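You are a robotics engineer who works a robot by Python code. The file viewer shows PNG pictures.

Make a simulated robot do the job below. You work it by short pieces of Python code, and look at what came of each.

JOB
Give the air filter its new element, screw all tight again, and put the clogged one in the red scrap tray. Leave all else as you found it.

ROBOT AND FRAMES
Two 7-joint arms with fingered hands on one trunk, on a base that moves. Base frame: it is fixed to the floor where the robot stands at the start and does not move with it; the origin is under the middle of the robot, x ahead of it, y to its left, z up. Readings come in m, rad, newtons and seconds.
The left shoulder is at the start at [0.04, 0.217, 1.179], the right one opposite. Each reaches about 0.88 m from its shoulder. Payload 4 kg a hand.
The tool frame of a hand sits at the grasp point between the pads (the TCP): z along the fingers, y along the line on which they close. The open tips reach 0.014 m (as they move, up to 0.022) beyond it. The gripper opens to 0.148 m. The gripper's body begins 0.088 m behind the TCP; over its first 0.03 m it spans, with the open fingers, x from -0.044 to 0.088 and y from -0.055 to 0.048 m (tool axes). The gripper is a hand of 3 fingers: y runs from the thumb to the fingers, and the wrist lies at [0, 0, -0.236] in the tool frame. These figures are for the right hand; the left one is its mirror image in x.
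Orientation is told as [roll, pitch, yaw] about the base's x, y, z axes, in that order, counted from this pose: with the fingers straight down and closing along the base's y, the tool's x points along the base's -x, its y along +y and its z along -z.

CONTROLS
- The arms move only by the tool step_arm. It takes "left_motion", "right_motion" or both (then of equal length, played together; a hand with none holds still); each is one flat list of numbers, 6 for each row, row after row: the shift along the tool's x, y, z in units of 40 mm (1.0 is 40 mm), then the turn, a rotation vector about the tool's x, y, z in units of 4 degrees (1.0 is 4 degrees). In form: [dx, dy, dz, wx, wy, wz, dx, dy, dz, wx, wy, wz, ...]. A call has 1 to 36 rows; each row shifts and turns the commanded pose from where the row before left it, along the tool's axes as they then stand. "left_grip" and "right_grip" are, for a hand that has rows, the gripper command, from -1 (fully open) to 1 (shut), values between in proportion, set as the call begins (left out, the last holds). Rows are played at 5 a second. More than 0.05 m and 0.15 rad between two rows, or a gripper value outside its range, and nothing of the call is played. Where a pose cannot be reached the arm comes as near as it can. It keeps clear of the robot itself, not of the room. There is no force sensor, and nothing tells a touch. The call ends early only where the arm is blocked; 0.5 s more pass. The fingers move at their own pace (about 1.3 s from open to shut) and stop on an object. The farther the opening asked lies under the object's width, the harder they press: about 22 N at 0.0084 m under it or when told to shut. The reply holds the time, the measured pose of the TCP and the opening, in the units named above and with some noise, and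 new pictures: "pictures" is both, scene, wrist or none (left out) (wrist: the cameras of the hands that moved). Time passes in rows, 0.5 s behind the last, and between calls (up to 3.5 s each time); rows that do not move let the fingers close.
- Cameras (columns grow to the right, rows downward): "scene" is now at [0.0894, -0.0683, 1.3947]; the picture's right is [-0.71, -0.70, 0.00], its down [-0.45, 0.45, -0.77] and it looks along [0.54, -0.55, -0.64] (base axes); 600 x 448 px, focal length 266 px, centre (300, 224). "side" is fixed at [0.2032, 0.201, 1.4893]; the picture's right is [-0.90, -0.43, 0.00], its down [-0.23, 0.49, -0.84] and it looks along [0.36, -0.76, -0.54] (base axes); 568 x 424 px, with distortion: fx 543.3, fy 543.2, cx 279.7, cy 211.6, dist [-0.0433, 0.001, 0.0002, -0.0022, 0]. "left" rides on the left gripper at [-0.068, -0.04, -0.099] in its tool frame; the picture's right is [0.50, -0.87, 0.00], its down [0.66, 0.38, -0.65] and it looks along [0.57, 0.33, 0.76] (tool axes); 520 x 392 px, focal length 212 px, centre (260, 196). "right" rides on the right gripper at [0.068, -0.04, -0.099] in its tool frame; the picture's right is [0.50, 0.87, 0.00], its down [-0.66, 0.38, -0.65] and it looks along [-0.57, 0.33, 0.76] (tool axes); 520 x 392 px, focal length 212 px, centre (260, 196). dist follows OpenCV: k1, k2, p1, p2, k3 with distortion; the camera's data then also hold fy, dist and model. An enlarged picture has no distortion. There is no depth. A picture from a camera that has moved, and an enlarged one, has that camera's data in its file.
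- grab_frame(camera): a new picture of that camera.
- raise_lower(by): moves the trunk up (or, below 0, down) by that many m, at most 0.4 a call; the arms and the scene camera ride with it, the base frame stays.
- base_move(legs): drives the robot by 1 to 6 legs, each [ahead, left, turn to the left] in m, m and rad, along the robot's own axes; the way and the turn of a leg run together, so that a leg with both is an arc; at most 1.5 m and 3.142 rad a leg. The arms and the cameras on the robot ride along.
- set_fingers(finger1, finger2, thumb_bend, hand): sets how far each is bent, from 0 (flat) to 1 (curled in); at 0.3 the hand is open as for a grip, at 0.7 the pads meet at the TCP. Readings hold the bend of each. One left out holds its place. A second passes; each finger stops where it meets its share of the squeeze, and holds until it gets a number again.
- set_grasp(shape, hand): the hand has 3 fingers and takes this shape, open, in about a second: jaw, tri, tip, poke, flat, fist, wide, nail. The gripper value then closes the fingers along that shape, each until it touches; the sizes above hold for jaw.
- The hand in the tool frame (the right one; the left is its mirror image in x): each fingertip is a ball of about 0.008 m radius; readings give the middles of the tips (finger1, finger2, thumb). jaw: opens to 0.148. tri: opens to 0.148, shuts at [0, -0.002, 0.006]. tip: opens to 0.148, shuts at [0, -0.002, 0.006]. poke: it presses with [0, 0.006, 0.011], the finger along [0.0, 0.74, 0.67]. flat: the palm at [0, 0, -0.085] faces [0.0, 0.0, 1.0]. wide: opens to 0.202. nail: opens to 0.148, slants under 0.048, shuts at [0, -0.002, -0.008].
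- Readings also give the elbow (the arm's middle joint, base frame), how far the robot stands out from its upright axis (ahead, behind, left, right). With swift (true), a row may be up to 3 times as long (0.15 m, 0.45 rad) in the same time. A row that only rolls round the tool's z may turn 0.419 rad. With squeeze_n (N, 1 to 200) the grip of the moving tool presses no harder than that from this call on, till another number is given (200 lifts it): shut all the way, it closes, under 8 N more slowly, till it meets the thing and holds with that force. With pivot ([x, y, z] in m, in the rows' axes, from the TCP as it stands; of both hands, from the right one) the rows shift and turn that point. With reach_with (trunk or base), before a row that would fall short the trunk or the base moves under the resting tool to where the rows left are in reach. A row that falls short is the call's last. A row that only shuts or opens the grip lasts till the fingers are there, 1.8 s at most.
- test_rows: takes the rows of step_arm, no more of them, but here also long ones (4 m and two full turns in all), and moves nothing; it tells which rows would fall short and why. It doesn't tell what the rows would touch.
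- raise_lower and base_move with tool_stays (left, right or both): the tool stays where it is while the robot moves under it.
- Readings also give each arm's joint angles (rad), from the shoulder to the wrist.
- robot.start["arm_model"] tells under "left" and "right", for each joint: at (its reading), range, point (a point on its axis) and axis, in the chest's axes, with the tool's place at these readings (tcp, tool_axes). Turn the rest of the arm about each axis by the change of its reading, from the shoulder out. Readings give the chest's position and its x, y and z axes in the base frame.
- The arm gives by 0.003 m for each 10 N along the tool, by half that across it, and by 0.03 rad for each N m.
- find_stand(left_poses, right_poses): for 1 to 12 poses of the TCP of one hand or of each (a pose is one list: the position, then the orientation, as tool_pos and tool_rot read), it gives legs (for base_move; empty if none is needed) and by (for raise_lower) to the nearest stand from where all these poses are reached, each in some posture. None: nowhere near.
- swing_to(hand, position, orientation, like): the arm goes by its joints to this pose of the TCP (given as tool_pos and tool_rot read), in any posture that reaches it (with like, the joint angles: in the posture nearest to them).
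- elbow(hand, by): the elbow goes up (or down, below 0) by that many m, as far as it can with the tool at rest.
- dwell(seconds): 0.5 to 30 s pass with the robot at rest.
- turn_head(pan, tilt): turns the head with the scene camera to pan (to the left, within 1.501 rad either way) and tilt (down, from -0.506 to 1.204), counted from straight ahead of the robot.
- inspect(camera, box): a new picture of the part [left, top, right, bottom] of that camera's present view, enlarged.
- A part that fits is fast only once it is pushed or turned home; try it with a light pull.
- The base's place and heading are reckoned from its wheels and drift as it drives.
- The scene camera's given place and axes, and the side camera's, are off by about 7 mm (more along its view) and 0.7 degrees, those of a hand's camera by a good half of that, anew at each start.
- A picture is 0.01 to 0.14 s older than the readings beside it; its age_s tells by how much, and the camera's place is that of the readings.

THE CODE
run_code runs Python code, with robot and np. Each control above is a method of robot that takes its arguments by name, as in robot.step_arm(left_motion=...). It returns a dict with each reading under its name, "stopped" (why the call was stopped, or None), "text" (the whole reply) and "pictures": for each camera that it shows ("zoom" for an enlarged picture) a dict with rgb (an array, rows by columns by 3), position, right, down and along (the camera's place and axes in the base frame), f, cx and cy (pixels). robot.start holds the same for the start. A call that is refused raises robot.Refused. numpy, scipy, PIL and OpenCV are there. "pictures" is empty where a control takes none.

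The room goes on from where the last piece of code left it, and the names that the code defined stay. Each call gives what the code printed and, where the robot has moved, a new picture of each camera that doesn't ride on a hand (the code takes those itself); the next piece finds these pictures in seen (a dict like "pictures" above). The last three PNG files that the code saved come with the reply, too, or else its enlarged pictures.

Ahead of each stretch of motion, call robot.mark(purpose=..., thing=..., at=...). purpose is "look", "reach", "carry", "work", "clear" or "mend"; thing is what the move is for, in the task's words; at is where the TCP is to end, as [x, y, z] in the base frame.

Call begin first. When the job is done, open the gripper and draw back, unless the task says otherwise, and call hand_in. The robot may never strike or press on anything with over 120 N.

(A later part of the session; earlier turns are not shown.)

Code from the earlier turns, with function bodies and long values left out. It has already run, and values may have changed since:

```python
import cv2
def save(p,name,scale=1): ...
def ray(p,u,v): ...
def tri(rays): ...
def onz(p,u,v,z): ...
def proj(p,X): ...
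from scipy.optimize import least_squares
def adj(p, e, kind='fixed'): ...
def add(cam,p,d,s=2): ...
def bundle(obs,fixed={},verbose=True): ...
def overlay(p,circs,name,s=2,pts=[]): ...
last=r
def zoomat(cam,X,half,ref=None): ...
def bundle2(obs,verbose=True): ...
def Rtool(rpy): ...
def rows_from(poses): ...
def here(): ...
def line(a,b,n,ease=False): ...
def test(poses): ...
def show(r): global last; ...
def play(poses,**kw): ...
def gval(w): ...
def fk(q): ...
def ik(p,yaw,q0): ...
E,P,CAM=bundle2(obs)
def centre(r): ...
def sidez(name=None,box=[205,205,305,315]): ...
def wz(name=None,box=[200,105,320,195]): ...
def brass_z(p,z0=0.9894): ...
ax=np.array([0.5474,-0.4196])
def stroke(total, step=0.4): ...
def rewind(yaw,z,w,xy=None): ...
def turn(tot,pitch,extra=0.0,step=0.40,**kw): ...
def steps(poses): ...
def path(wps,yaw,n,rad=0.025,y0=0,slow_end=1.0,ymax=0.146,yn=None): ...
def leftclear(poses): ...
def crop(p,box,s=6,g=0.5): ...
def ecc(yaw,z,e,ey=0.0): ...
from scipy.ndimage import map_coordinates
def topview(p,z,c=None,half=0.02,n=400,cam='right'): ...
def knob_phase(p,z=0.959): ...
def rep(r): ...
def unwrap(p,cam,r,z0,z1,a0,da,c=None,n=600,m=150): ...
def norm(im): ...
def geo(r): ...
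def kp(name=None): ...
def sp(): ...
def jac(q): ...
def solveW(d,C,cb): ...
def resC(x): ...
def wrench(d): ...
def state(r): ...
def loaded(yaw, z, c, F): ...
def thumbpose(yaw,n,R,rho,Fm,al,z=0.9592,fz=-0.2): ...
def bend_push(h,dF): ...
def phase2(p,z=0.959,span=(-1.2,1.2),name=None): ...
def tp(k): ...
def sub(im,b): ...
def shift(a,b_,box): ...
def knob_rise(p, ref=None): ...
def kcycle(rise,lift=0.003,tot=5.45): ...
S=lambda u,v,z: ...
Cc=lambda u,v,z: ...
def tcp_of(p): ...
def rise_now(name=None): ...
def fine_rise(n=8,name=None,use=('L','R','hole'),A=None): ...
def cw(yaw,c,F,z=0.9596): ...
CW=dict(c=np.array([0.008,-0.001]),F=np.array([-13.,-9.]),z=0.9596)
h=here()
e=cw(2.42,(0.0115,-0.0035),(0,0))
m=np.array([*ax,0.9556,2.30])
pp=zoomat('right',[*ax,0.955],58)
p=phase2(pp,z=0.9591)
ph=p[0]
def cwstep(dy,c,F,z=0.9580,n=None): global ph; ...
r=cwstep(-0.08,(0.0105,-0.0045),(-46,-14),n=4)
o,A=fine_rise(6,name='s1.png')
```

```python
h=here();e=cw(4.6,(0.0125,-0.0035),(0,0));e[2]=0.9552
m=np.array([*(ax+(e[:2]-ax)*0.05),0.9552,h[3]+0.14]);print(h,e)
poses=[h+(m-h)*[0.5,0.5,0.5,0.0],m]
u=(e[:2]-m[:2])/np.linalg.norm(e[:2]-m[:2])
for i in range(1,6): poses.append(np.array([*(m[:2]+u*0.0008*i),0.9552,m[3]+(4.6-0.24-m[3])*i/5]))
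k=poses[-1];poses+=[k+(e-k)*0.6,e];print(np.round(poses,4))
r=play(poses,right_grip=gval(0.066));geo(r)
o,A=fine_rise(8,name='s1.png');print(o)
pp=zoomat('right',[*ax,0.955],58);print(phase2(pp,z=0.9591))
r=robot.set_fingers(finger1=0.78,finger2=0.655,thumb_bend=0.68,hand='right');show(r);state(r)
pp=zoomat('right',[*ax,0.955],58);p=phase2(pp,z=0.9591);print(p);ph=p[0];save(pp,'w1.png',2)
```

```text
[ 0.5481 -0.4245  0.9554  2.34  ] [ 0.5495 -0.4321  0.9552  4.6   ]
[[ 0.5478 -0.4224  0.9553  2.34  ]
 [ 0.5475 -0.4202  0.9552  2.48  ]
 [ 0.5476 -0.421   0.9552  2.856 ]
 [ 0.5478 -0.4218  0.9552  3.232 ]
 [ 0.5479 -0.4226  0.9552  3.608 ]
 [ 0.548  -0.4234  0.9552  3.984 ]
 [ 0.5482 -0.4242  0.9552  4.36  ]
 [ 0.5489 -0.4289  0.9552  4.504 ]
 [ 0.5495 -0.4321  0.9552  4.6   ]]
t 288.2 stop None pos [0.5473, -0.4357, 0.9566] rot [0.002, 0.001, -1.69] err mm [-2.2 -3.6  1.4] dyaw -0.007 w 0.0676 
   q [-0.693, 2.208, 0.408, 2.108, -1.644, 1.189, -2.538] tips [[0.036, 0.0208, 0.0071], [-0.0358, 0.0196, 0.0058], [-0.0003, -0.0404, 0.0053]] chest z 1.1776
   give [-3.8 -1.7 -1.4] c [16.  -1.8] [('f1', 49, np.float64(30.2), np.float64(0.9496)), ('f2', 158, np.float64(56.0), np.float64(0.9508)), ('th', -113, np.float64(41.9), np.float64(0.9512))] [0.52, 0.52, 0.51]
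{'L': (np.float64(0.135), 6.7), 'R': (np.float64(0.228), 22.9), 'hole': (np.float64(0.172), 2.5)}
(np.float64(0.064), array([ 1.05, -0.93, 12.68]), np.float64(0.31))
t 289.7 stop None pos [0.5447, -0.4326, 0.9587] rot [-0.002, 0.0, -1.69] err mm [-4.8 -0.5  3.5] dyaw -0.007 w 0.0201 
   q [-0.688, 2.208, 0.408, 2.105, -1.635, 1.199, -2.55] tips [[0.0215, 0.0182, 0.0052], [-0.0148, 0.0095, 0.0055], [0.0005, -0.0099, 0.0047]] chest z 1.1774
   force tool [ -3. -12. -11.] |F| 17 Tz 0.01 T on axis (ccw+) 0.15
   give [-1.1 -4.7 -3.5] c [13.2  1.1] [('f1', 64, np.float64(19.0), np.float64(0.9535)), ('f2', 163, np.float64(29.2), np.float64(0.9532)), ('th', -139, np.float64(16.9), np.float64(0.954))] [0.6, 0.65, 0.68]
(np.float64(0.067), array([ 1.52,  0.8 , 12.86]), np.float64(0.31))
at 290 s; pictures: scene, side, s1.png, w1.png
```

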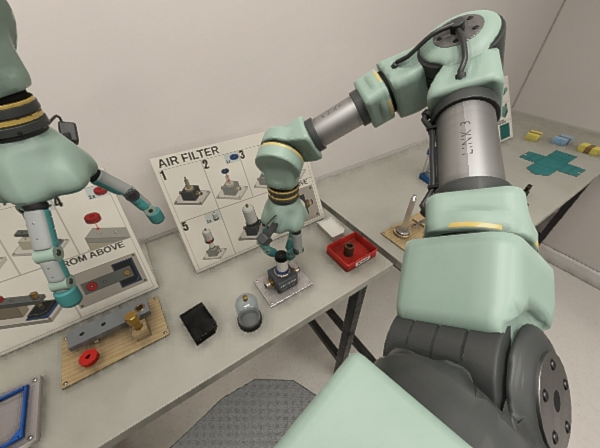

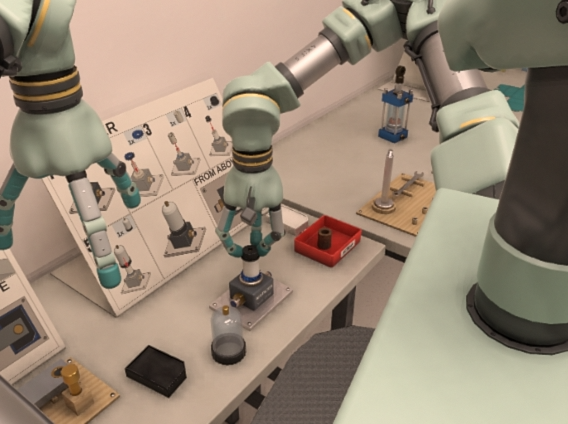

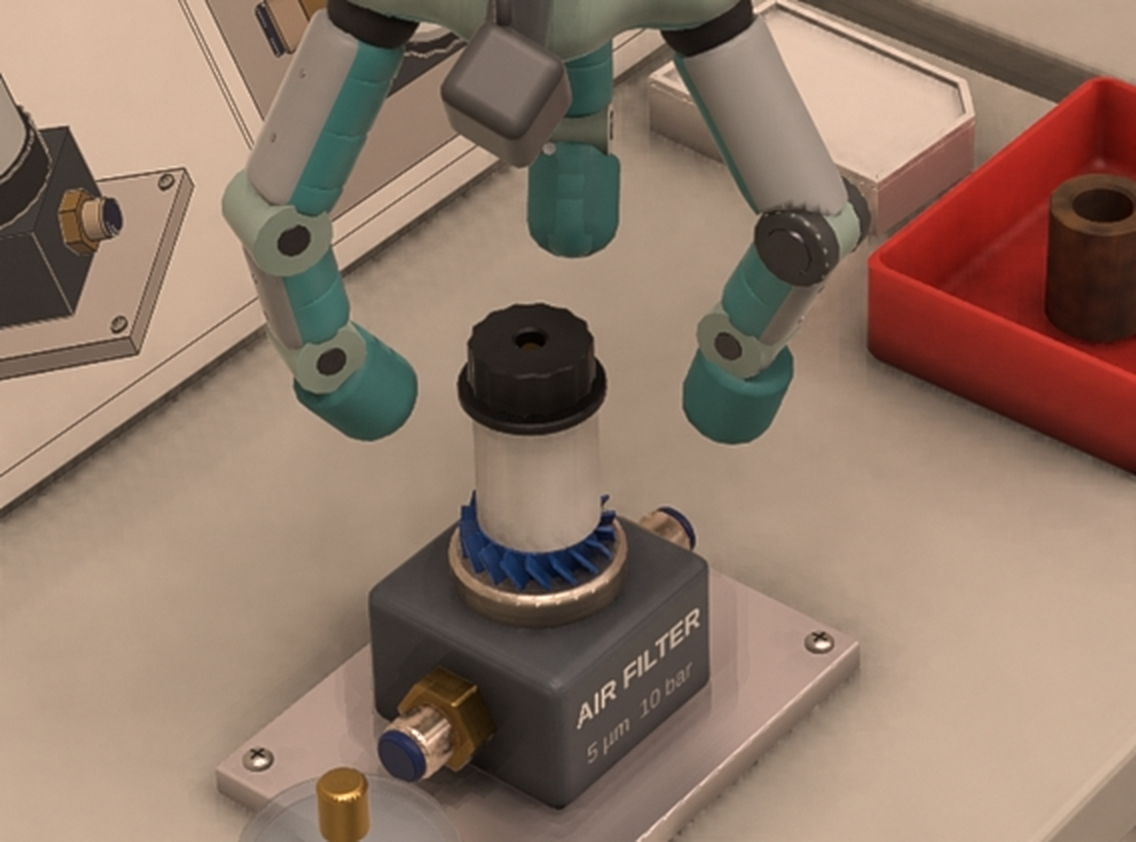

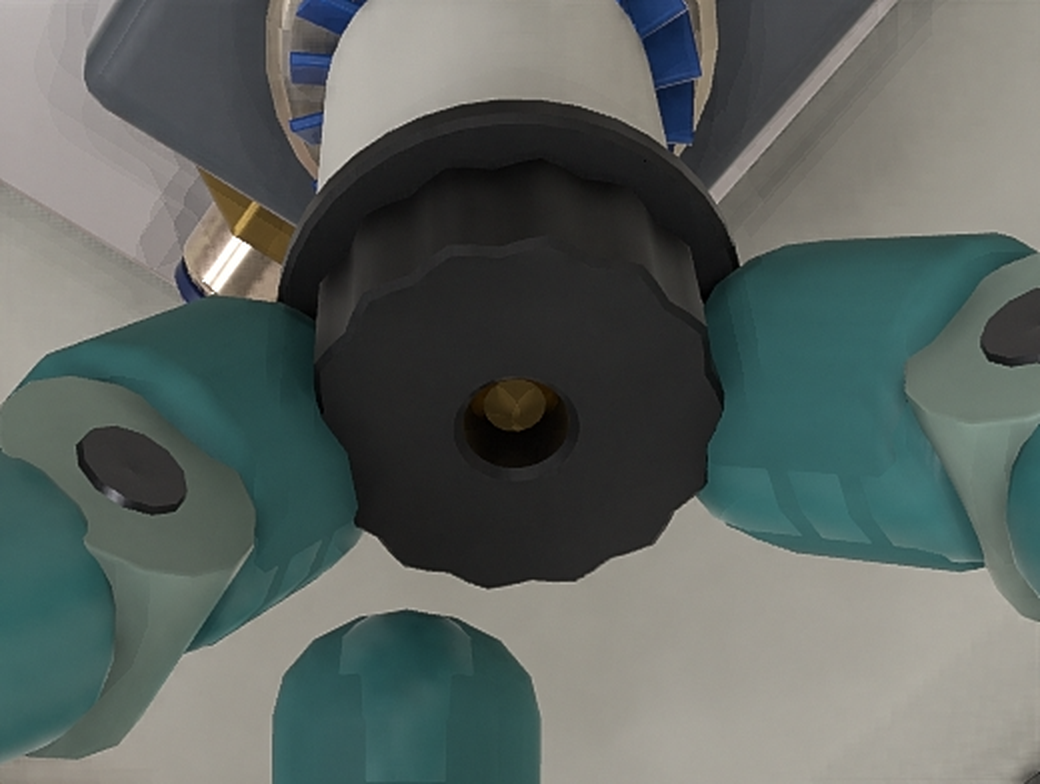

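```python
CW.update(c=np.array([0.0132,0.0005]),F=np.array([-2.,-10.]),z=0.958)
print(here(),cw(4.6,CW['c'],CW['F'],CW['z']))
r=cwstep(-0.3,(0.0135,-0.004),(-46,-12),n=5)
o,A=fine_rise(6,name='s1.png');print(o)
```

```text
[ 0.5495 -0.4321  0.9552  4.6   ] [ 0.5501 -0.4324  0.9551  4.6   ]
t 291.2 stop None pos [0.5496, -0.4355, 0.9626] rot [-0.01, -0.021, -1.975] err mm [-8.9 -9.5  1.2] dyaw 0.008 w 0.0181 
   q [-0.717, 2.232, 0.447, 2.08, -1.63, 1.236, -2.271] tips [[0.0136, 0.0111, 0.0024], [-0.0148, 0.0095, 0.0055], [0.0, -0.0177, 0.0089]] chest z 1.1789
   force tool [-44.  -7.  -9.] |F| 45 Tz 0.58 T on axis (ccw+) -0.13
   give [-12.3  -4.5  -0.9] c [13.9 -8.2] [('f1', 91, np.float64(19.3), np.float64(0.9598)), ('f2', 148, np.float64(33.7), np.float64(0.9573)), ('th', -146, np.float64(16.8), np.float64(0.9539))] [0.67, 0.65, 0.67]
phase (np.float64(-0.014), array([ 1.18,  0.01, 11.93]), np.float64(0.37)) turned [ 0.368 -0.081 -0.53 ] hand -0.285
{'L': (np.float64(0.209), 7.1), 'R': (np.float64(0.097), 48.9), 'hole': (np.float64(0.187), 3.4)}
at 291 s; pictures: scene, side, w1.png, s1.png
```

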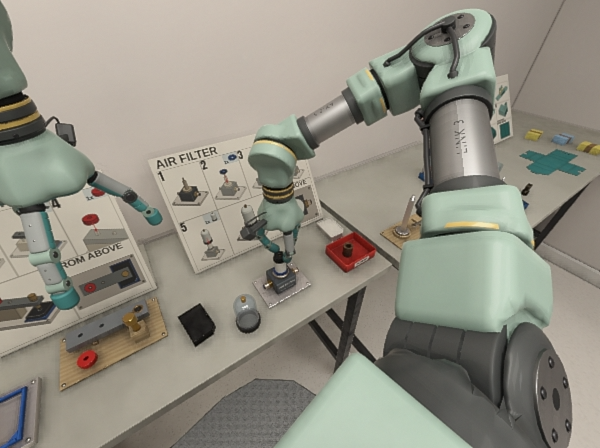

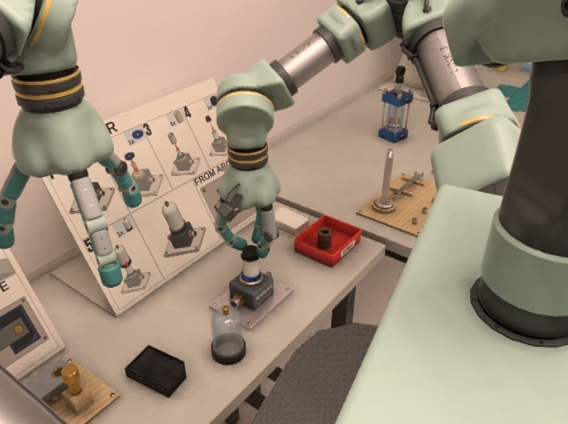

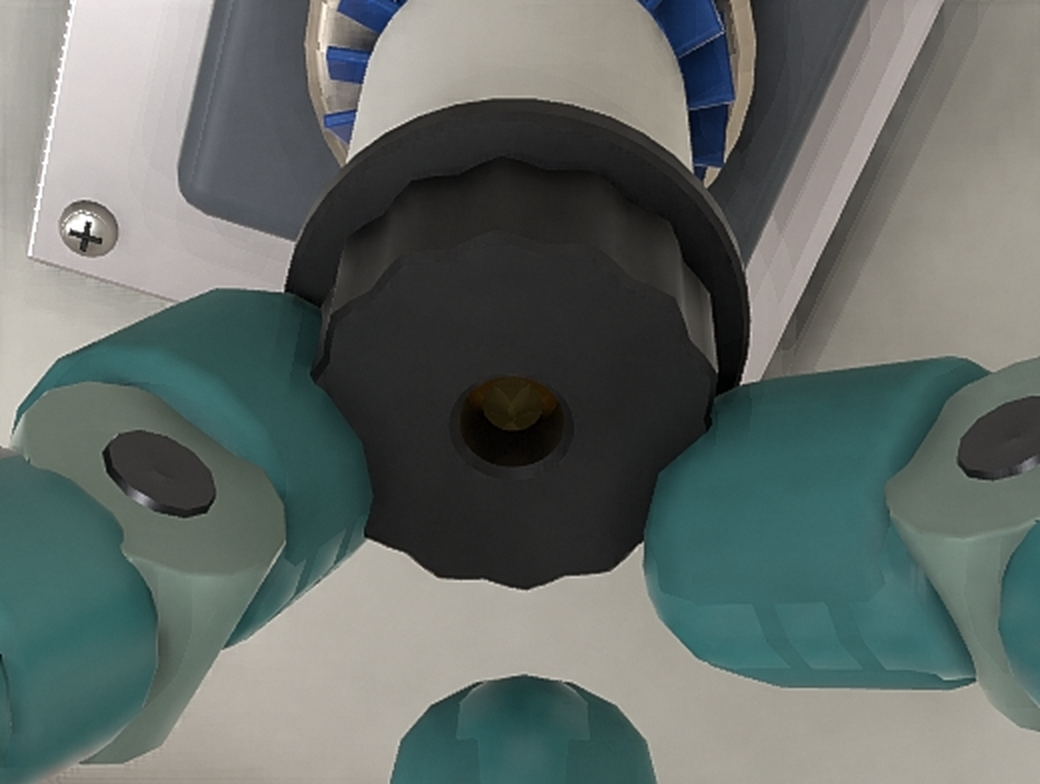

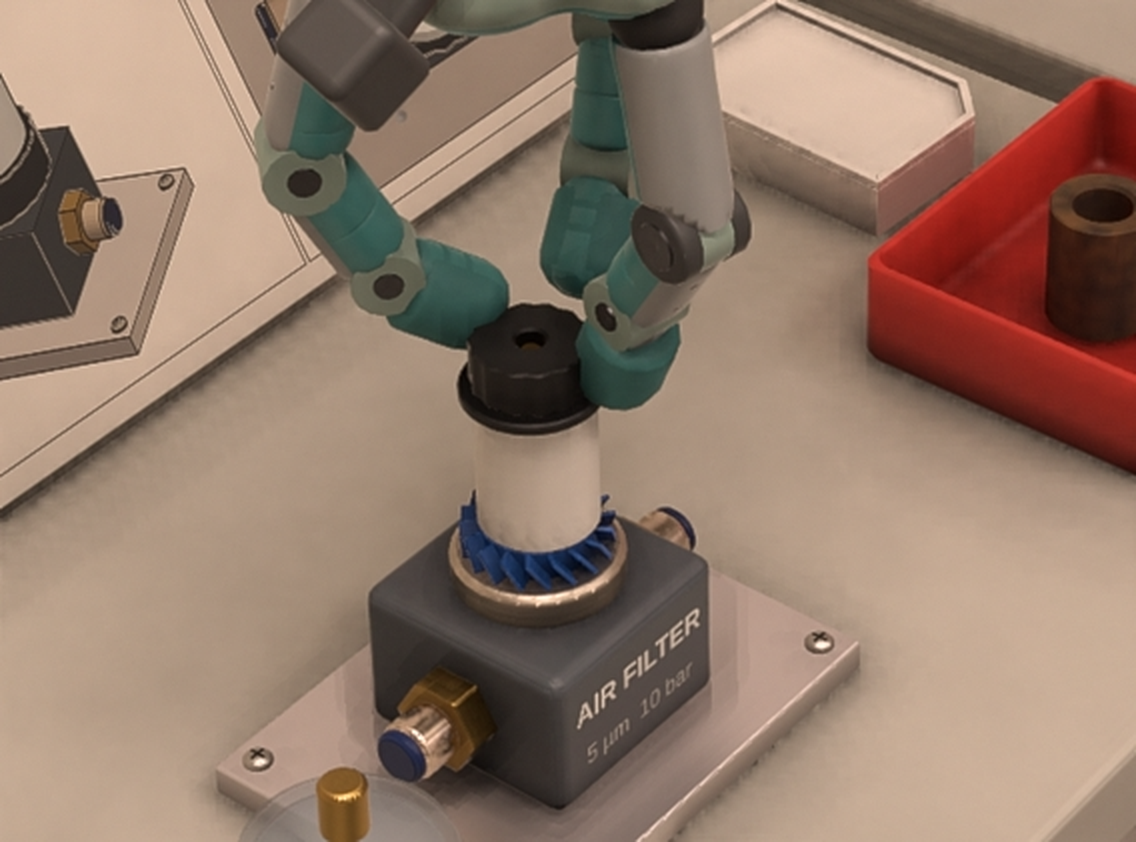

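```python
def phase3(p,z=0.959,span=(-1.25,1.25),dbg=None):
    # far rim of the knob's top against the lighter background, fingers left out
    im=topview(p,z).astype(float);s=0.04/399
    q=CAM('right',p);d=ax-q['position'][:2];a0=np.arctan2(d[1],d[0])
    g=cv2.GaussianBlur(im,(0,0),0.8);A=a0+np.linspace(*span,260);rr=np.linspace(0.009,0.0175,240);pts=[]
    for a in A:
        v=np.stack([map_coordinates(g[...,k],[199.5-rr*np.cos(a)/s,199.5-rr*np.sin(a)/s],order=1) for k in range(3)],1)
        e=np.linalg.norm(v-v[:10].mean(0),axis=1)>30;i=e.argmax();o=v[min(i+14,239)]
        pts.append(rr[i] if e.any() and abs(o[1]-o[0])<14 and o.mean()>v[:10].mean()+40 else np.nan)
    pts=np.array(pts);ok=np.isfinite(pts);xy=np.c_[pts*np.cos(A),pts*np.sin(A)][ok]
    if ok.sum()<50: return None
    def res(x):
        d=xy-x[:2];a=np.arctan2(d[:,1],d[:,0]);return np.r_[(np.linalg.norm(d,axis=1)-x[2]-x[3]*np.cos(14*a)-x[4]*np.sin(14*a))*1000,(x[2]-0.0128)*8000]
    x=least_squares(res,[0,0,0.0128,0,0],loss='soft_l1',f_scale=0.1).x
    return round(np.arctan2(x[4],x[3])/14,3),np.round(x[:3]*1000,2),int(ok.sum())
pp=zoomat('right',[*ax,0.955],58);print('before',phase3(pp),phase2(pp,span=(-0.8,0.8)))
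r=cwstep(-0.15,(0.0132,-0.0072),(-65,-5),z=0.957,n=4)
pp=zoomat('right',[*ax,0.955],58);print('after',phase3(pp),phase2(pp,span=(-0.8,0.8)))
o,A=fine_rise(6,name='s1.png');print(o)
```

```text
before (np.float64(-0.04), array([ 1.6 ,  0.73, 12.79]), 169) (np.float64(-0.042), array([ 1.63,  0.62, 12.65]), np.float64(0.3))
t 292.6 stop None pos [0.5463, -0.4335, 0.961] rot [-0.021, -0.027, -2.124] err mm [-17.1  -9.5  -2.3] dyaw 0.009 w 0.0176 
   q [-0.731, 2.241, 0.45, 2.066, -1.613, 1.239, -2.136] tips [[0.0122, 0.0118, 0.0018], [-0.0148, 0.0095, 0.0055], [-0.0005, -0.0178, 0.007]] chest z 1.1787
   force tool [-58. -13. -12.] |F| 61 Tz 0.84 T on axis (ccw+) -0.31
   give [-17.   -9.5   2.9] c [12.6 -6.2] [('f1', 91, np.float64(18.1), np.float64(0.9586)), ('f2', 150, np.float64(31.6), np.float64(0.9557)), ('th', -139, np.float64(17.4), np.float64(0.9544))] [0.68, 0.65, 0.66]
phase (np.float64(0.101), array([ 0.22, -3.44,  9.92]), np.float64(0.12)) turned [ 0.115 -0.334 -0.783] hand -0.149
after (np.float64(-0.192), array([ 1.53, -0.64, 12.8 ]), 158) (np.float64(-0.194), array([ 1.32, -1.27, 12.12]), np.float64(0.33))
{'L': (np.float64(0.172), 4.5), 'R': (np.float64(-0.935), 51.6), 'hole': (np.float64(0.14), 3.6)}
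at 293 s; pictures: scene, side, w1.png, s1.png
```

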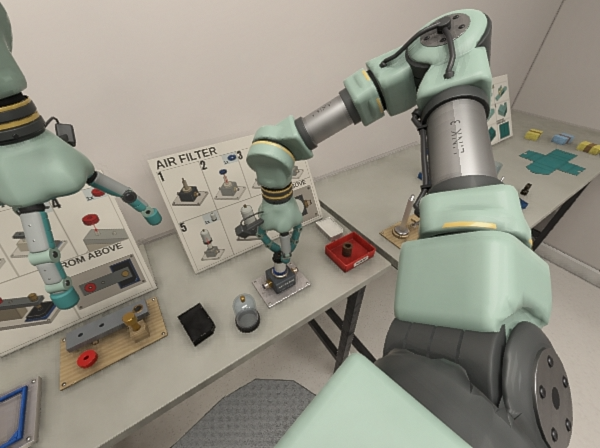

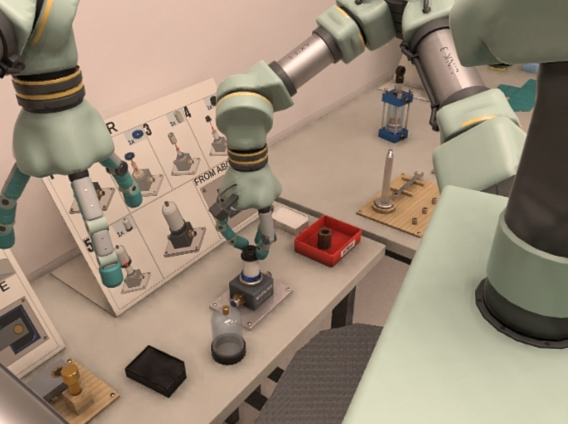

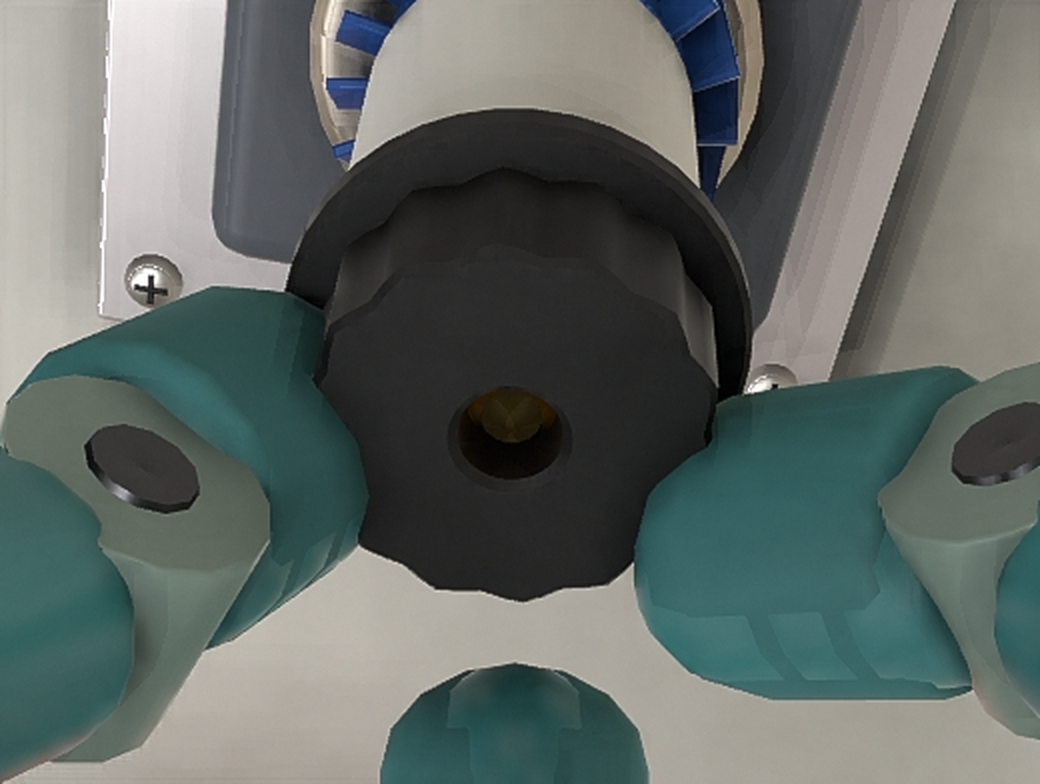

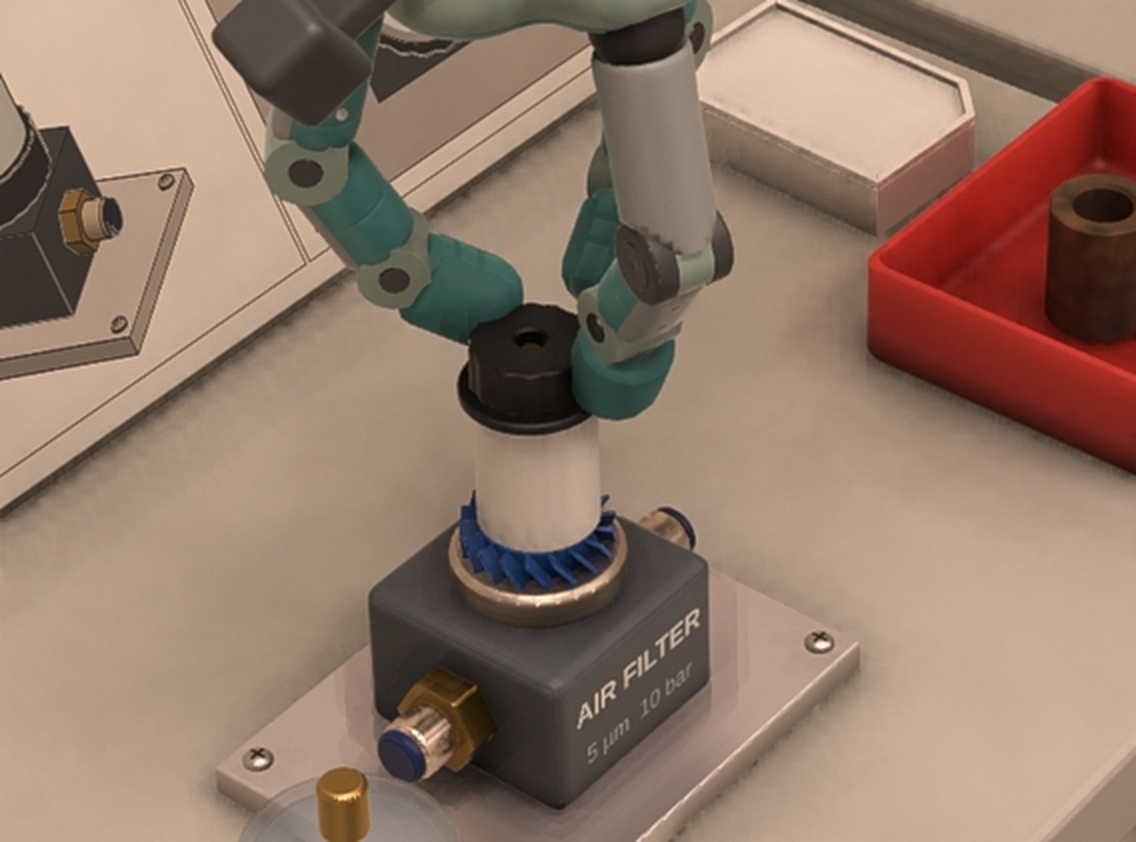

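```python
ph=-0.192
def cwstep(dy,c,F,z=0.957,n=None):
    global ph
    y0=here()[3];n=n or int(np.ceil(abs(dy)/0.135))+1;c=np.array(c,float);F=np.array(F,float);poses=[]
    w=np.ones(n);w[0]=w[-1]=0.5;U=np.cumsum(w)/w.sum()
    for u in U:
        v=min(1,u*1.3)
        poses.append(cw(y0+dy*u,CW['c']*(1-v)+c*v,CW['F']*(1-v)+F*v,CW['z']*(1-v)+z*v))
    CW.update(c=c,F=F,z=z);y_m=last['right_tool_rot'][2]
    r=play(poses);state(r)
    pp=zoomat('right',[*ax,0.955],58);p=phase3(pp) or phase2(pp,span=(-0.8,0.8));save(pp,'w1.png',2)
    d=(p[0]-ph)%0.4488-0.4488;print('phase',p,'turned',np.round([d+0.4488,d,d-0.4488],3),'hand',round((r['right_tool_rot'][2]-y_m+np.pi)%(2*np.pi)-np.pi,3))
    ph=p[0];return r
r=cwstep(-0.28,(0.0130,-0.0072),(-67,-5),z=0.957,n=4)
o,A=fine_rise(6,name='s1.png');print(o)
```

```text
t 293.8 stop None pos [0.542, -0.4342, 0.9612] rot [-0.021, -0.039, -2.403] err mm [-24.4  -8.4  -4.7] dyaw 0.01 w 0.0177 
   q [-0.733, 2.246, 0.447, 2.065, -1.6, 1.243, -1.868] tips [[0.0122, 0.0118, 0.0018], [-0.0148, 0.0095, 0.0055], [-0.0005, -0.0178, 0.007]] chest z 1.1773
   force tool [-66. -10. -12.] |F| 68 Tz 1.15 T on axis (ccw+) -0.55
   give [-23.5 -10.1   5.8] c [14. -7.] [('f1', 96, np.float64(18.9), np.float64(0.9587)), ('f2', 150, np.float64(33.3), np.float64(0.9561)), ('th', -144, np.float64(18.1), np.float64(0.9546))] [0.68, 0.65, 0.66]
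phase (np.float64(-0.017), array([ 1.65, -0.31, 12.8 ]), 180) turned [ 0.175 -0.274 -0.723] hand -0.279
{'L': (np.float64(0.123), 7.3), 'R': (np.float64(1.195), 51.9), 'hole': (np.float64(0.024), 5.7)}
at 294 s; pictures: scene, side, w1.png, s1.png
```

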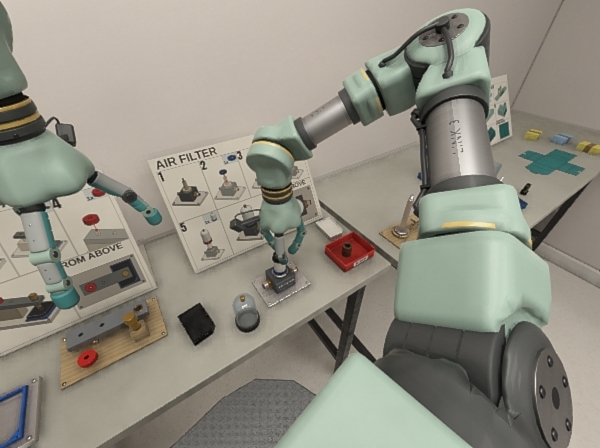

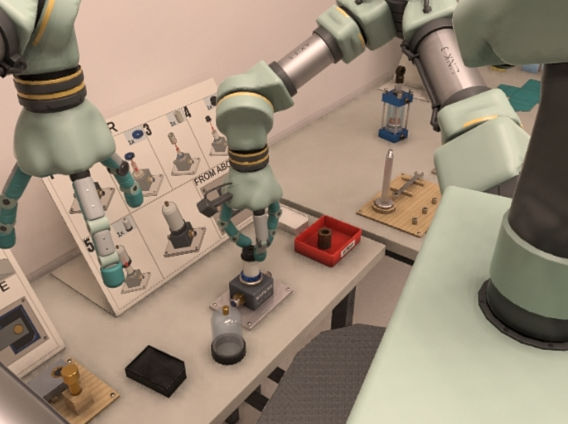

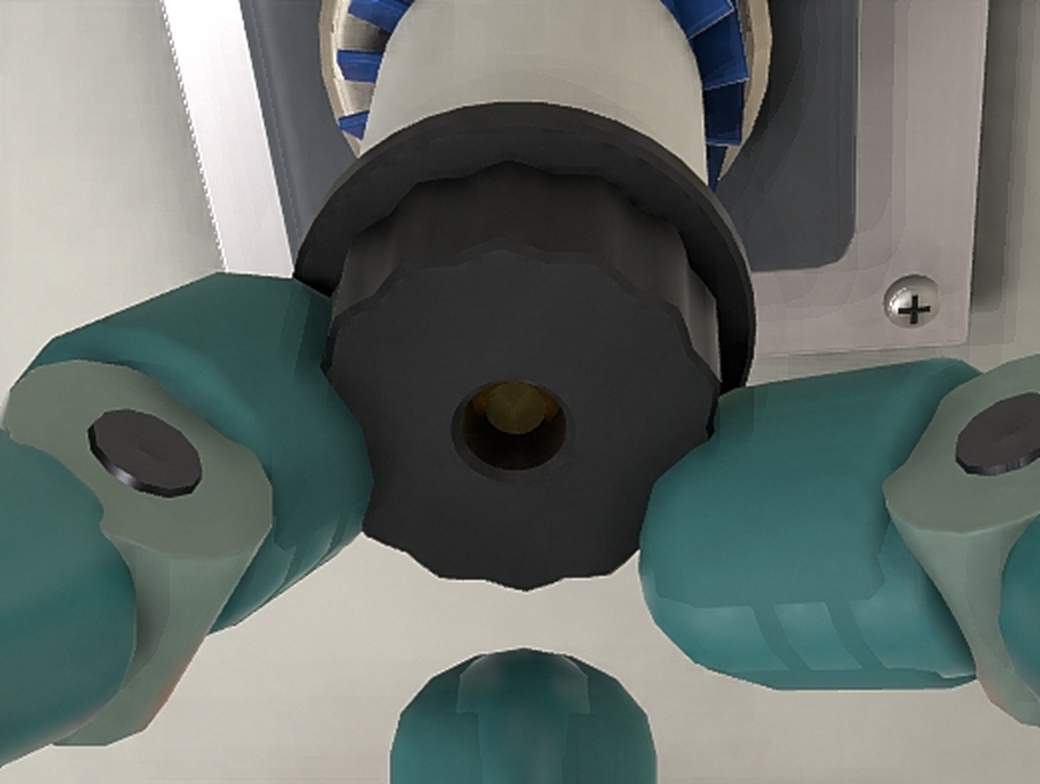

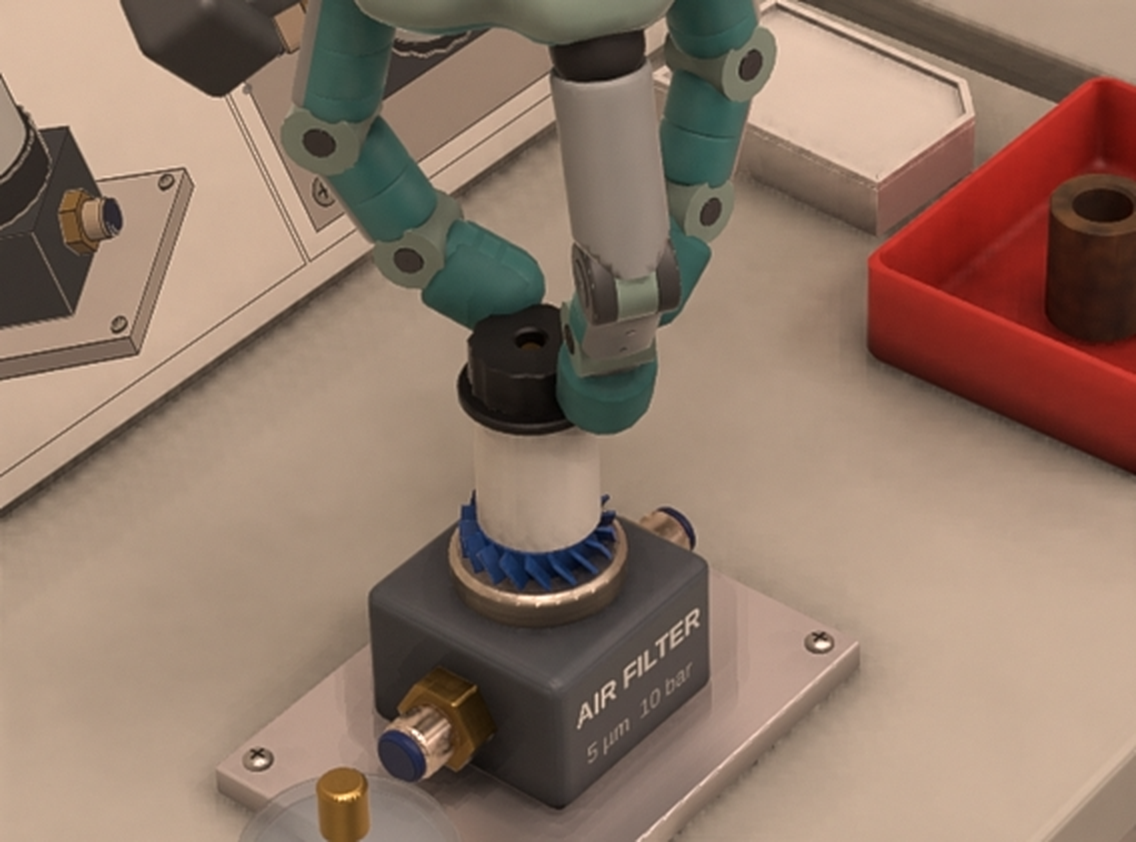

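```python
r=cwstep(-0.27,(0.0132,-0.0070),(-68,-4),z=0.957,n=4)
o,A=fine_rise(6,name='s1.png');print(o)
```

```text
t 295.1 stop None pos [0.5399, -0.431, 0.9612] rot [-0.016, -0.048, -2.675] err mm [-27.4  -3.8  -6. ] dyaw 0.008 w 0.0179 
   q [-0.737, 2.234, 0.461, 2.063, -1.6, 1.265, -1.609] tips [[0.0122, 0.0118, 0.0018], [-0.0148, 0.0095, 0.0055], [-0.0003, -0.0192, 0.0072]] chest z 1.1761
   force tool [-71.  -6. -15.] |F| 73 Tz 1.19 T on axis (ccw+) -0.64
   give [-25.9  -8.8   7.4] c [12.1 -6.7] [('f1', 90, np.float64(18.5), np.float64(0.9586)), ('f2', 149, np.float64(31.4), np.float64(0.9563)), ('th', -135, np.float64(17.6), np.float64(0.9543))] [0.68, 0.65, 0.66]
phase (np.float64(0.16), array([ 0.92, -1.8 , 12.8 ]), 169) turned [ 0.177 -0.272 -0.721] hand -0.272
{'L': (np.float64(0.096), 6.4), 'R': (np.float64(-0.388), 48.9), 'hole': (np.float64(0.73), 14.0)}
at 295 s; pictures: scene, side, w1.png, s1.png
```

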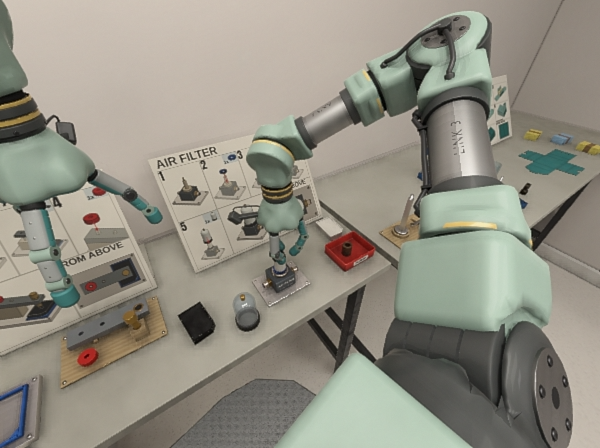

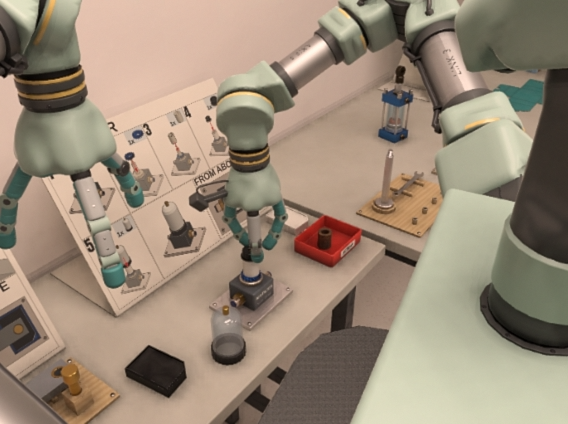

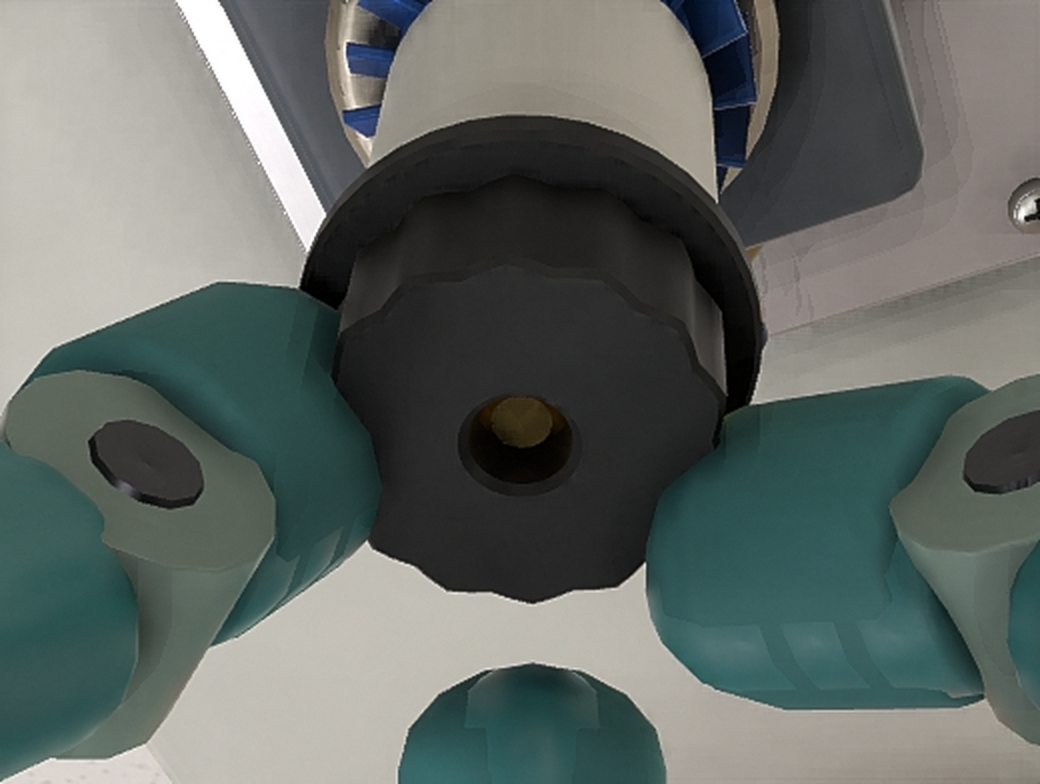

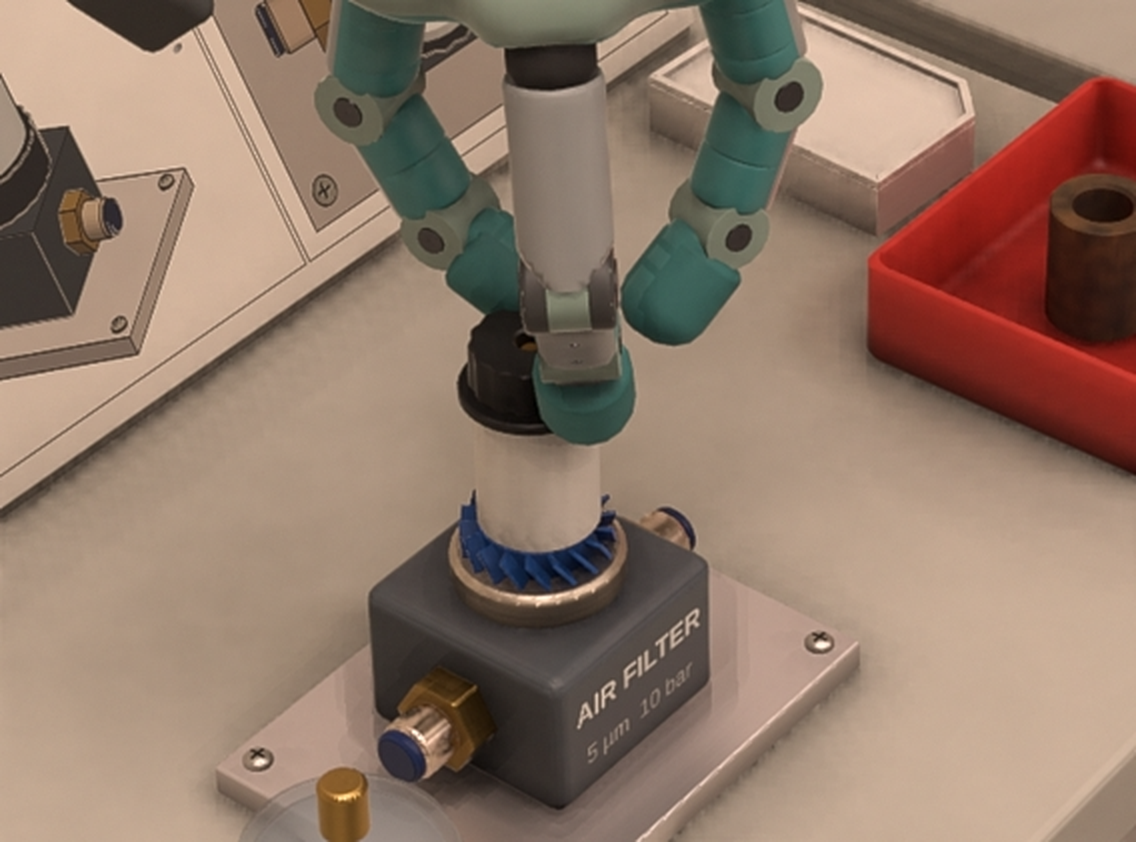

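```python
r=cwstep(-0.24,(0.0132,-0.0070),(-66,-4),z=0.957,n=4)
o,A=fine_rise(6,name='s1.png',use=('L',));print(o)
```

```text
t 296.3 stop None pos [0.5372, -0.4289, 0.962] rot [-0.009, -0.054, -2.912] err mm [-29.   -0.6  -4.9] dyaw 0.011 w 0.0186 
   q [-0.735, 2.234, 0.459, 2.066, -1.593, 1.262, -1.37] tips [[0.0116, 0.0118, -0.0004], [-0.0148, 0.0095, 0.0055], [-0.0001, -0.0172, 0.0067]] chest z 1.1766
   force tool [-71.  -3. -18.] |F| 73 Tz 1.24 T on axis (ccw+) -0.74
   give [-28.1  -5.9   6.5] c [12.4 -6.7] [('f1', 92, np.float64(18.5), np.float64(0.9617)), ('f2', 149, np.float64(31.6), np.float64(0.9572)), ('th', -140, np.float64(16.3), np.float64(0.9555))] [0.68, 0.65, 0.66]
phase (np.float64(-0.077), array([ 1.16, -0.42, 12.8 ]), 178) turned [ 0.212 -0.237 -0.686] hand -0.237
{'L': (np.float64(0.138), 5.7)}
at 296 s; pictures: scene, side, w1.png, s1.png
```

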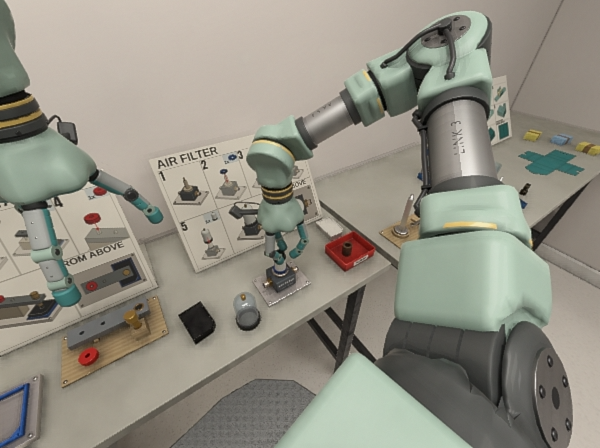

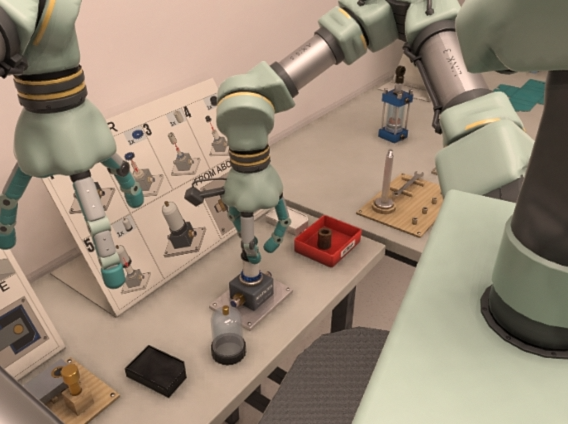

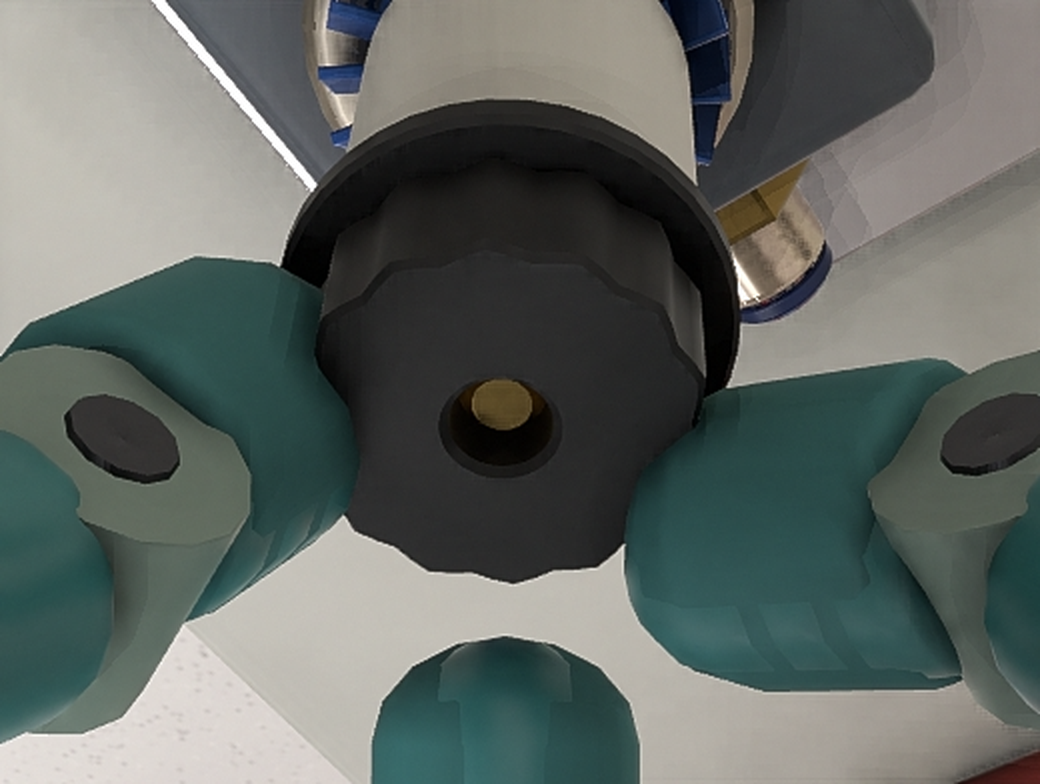

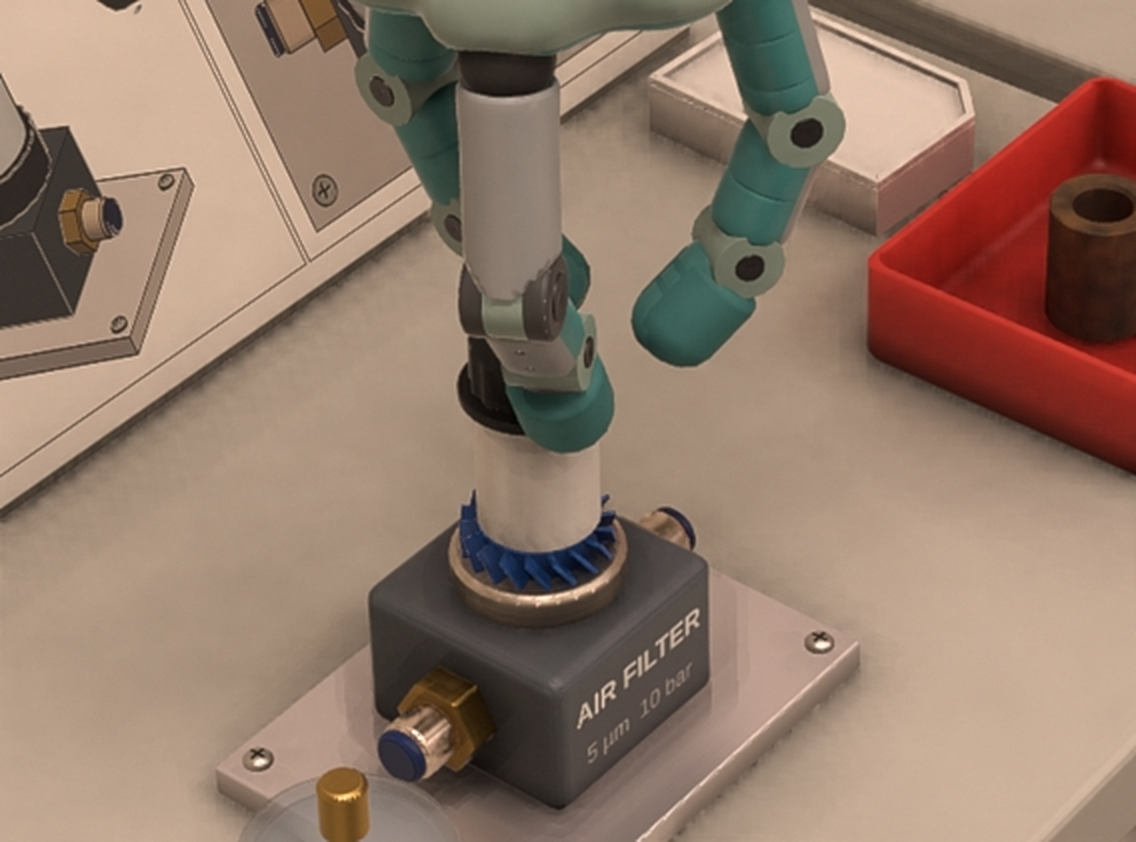

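```python
r=cwstep(-0.19,(0.0132,-0.0070),(-64,-4),z=0.957,n=3)
o,A=fine_rise(6,name='s1.png',use=('L','R'));print(o)
```

```text
t 297.5 stop None pos [0.5349, -0.4259, 0.9624] rot [-0.003, -0.057, -3.097] err mm [-29.4   2.7  -3.6] dyaw 0.016 w 0.0181 
   q [-0.733, 2.232, 0.457, 2.07, -1.588, 1.257, -1.182] tips [[0.0115, 0.0136, 0.001], [-0.0148, 0.0095, 0.0055], [-0.0001, -0.0172, 0.0067]] chest z 1.178
   force tool [-68.  -0. -18.] |F| 71 Tz 1.32 T on axis (ccw+) -0.93
   give [-29.   -4.    5.3] c [13.1 -5.7] [('f1', 95, np.float64(19.4), np.float64(0.9607)), ('f2', 151, np.float64(31.8), np.float64(0.9577)), ('th', -139, np.float64(17.5), np.float64(0.9558))] [0.68, 0.65, 0.66]
phase (np.float64(0.196), array([ 2.55,  0.63, 12.79]), 200) turned [ 0.273 -0.176 -0.625] hand -0.185
{'L': (np.float64(0.099), 5.6), 'R': (np.float64(0.145), 23.4)}
at 297 s; pictures: scene, side, w1.png, s1.png
```

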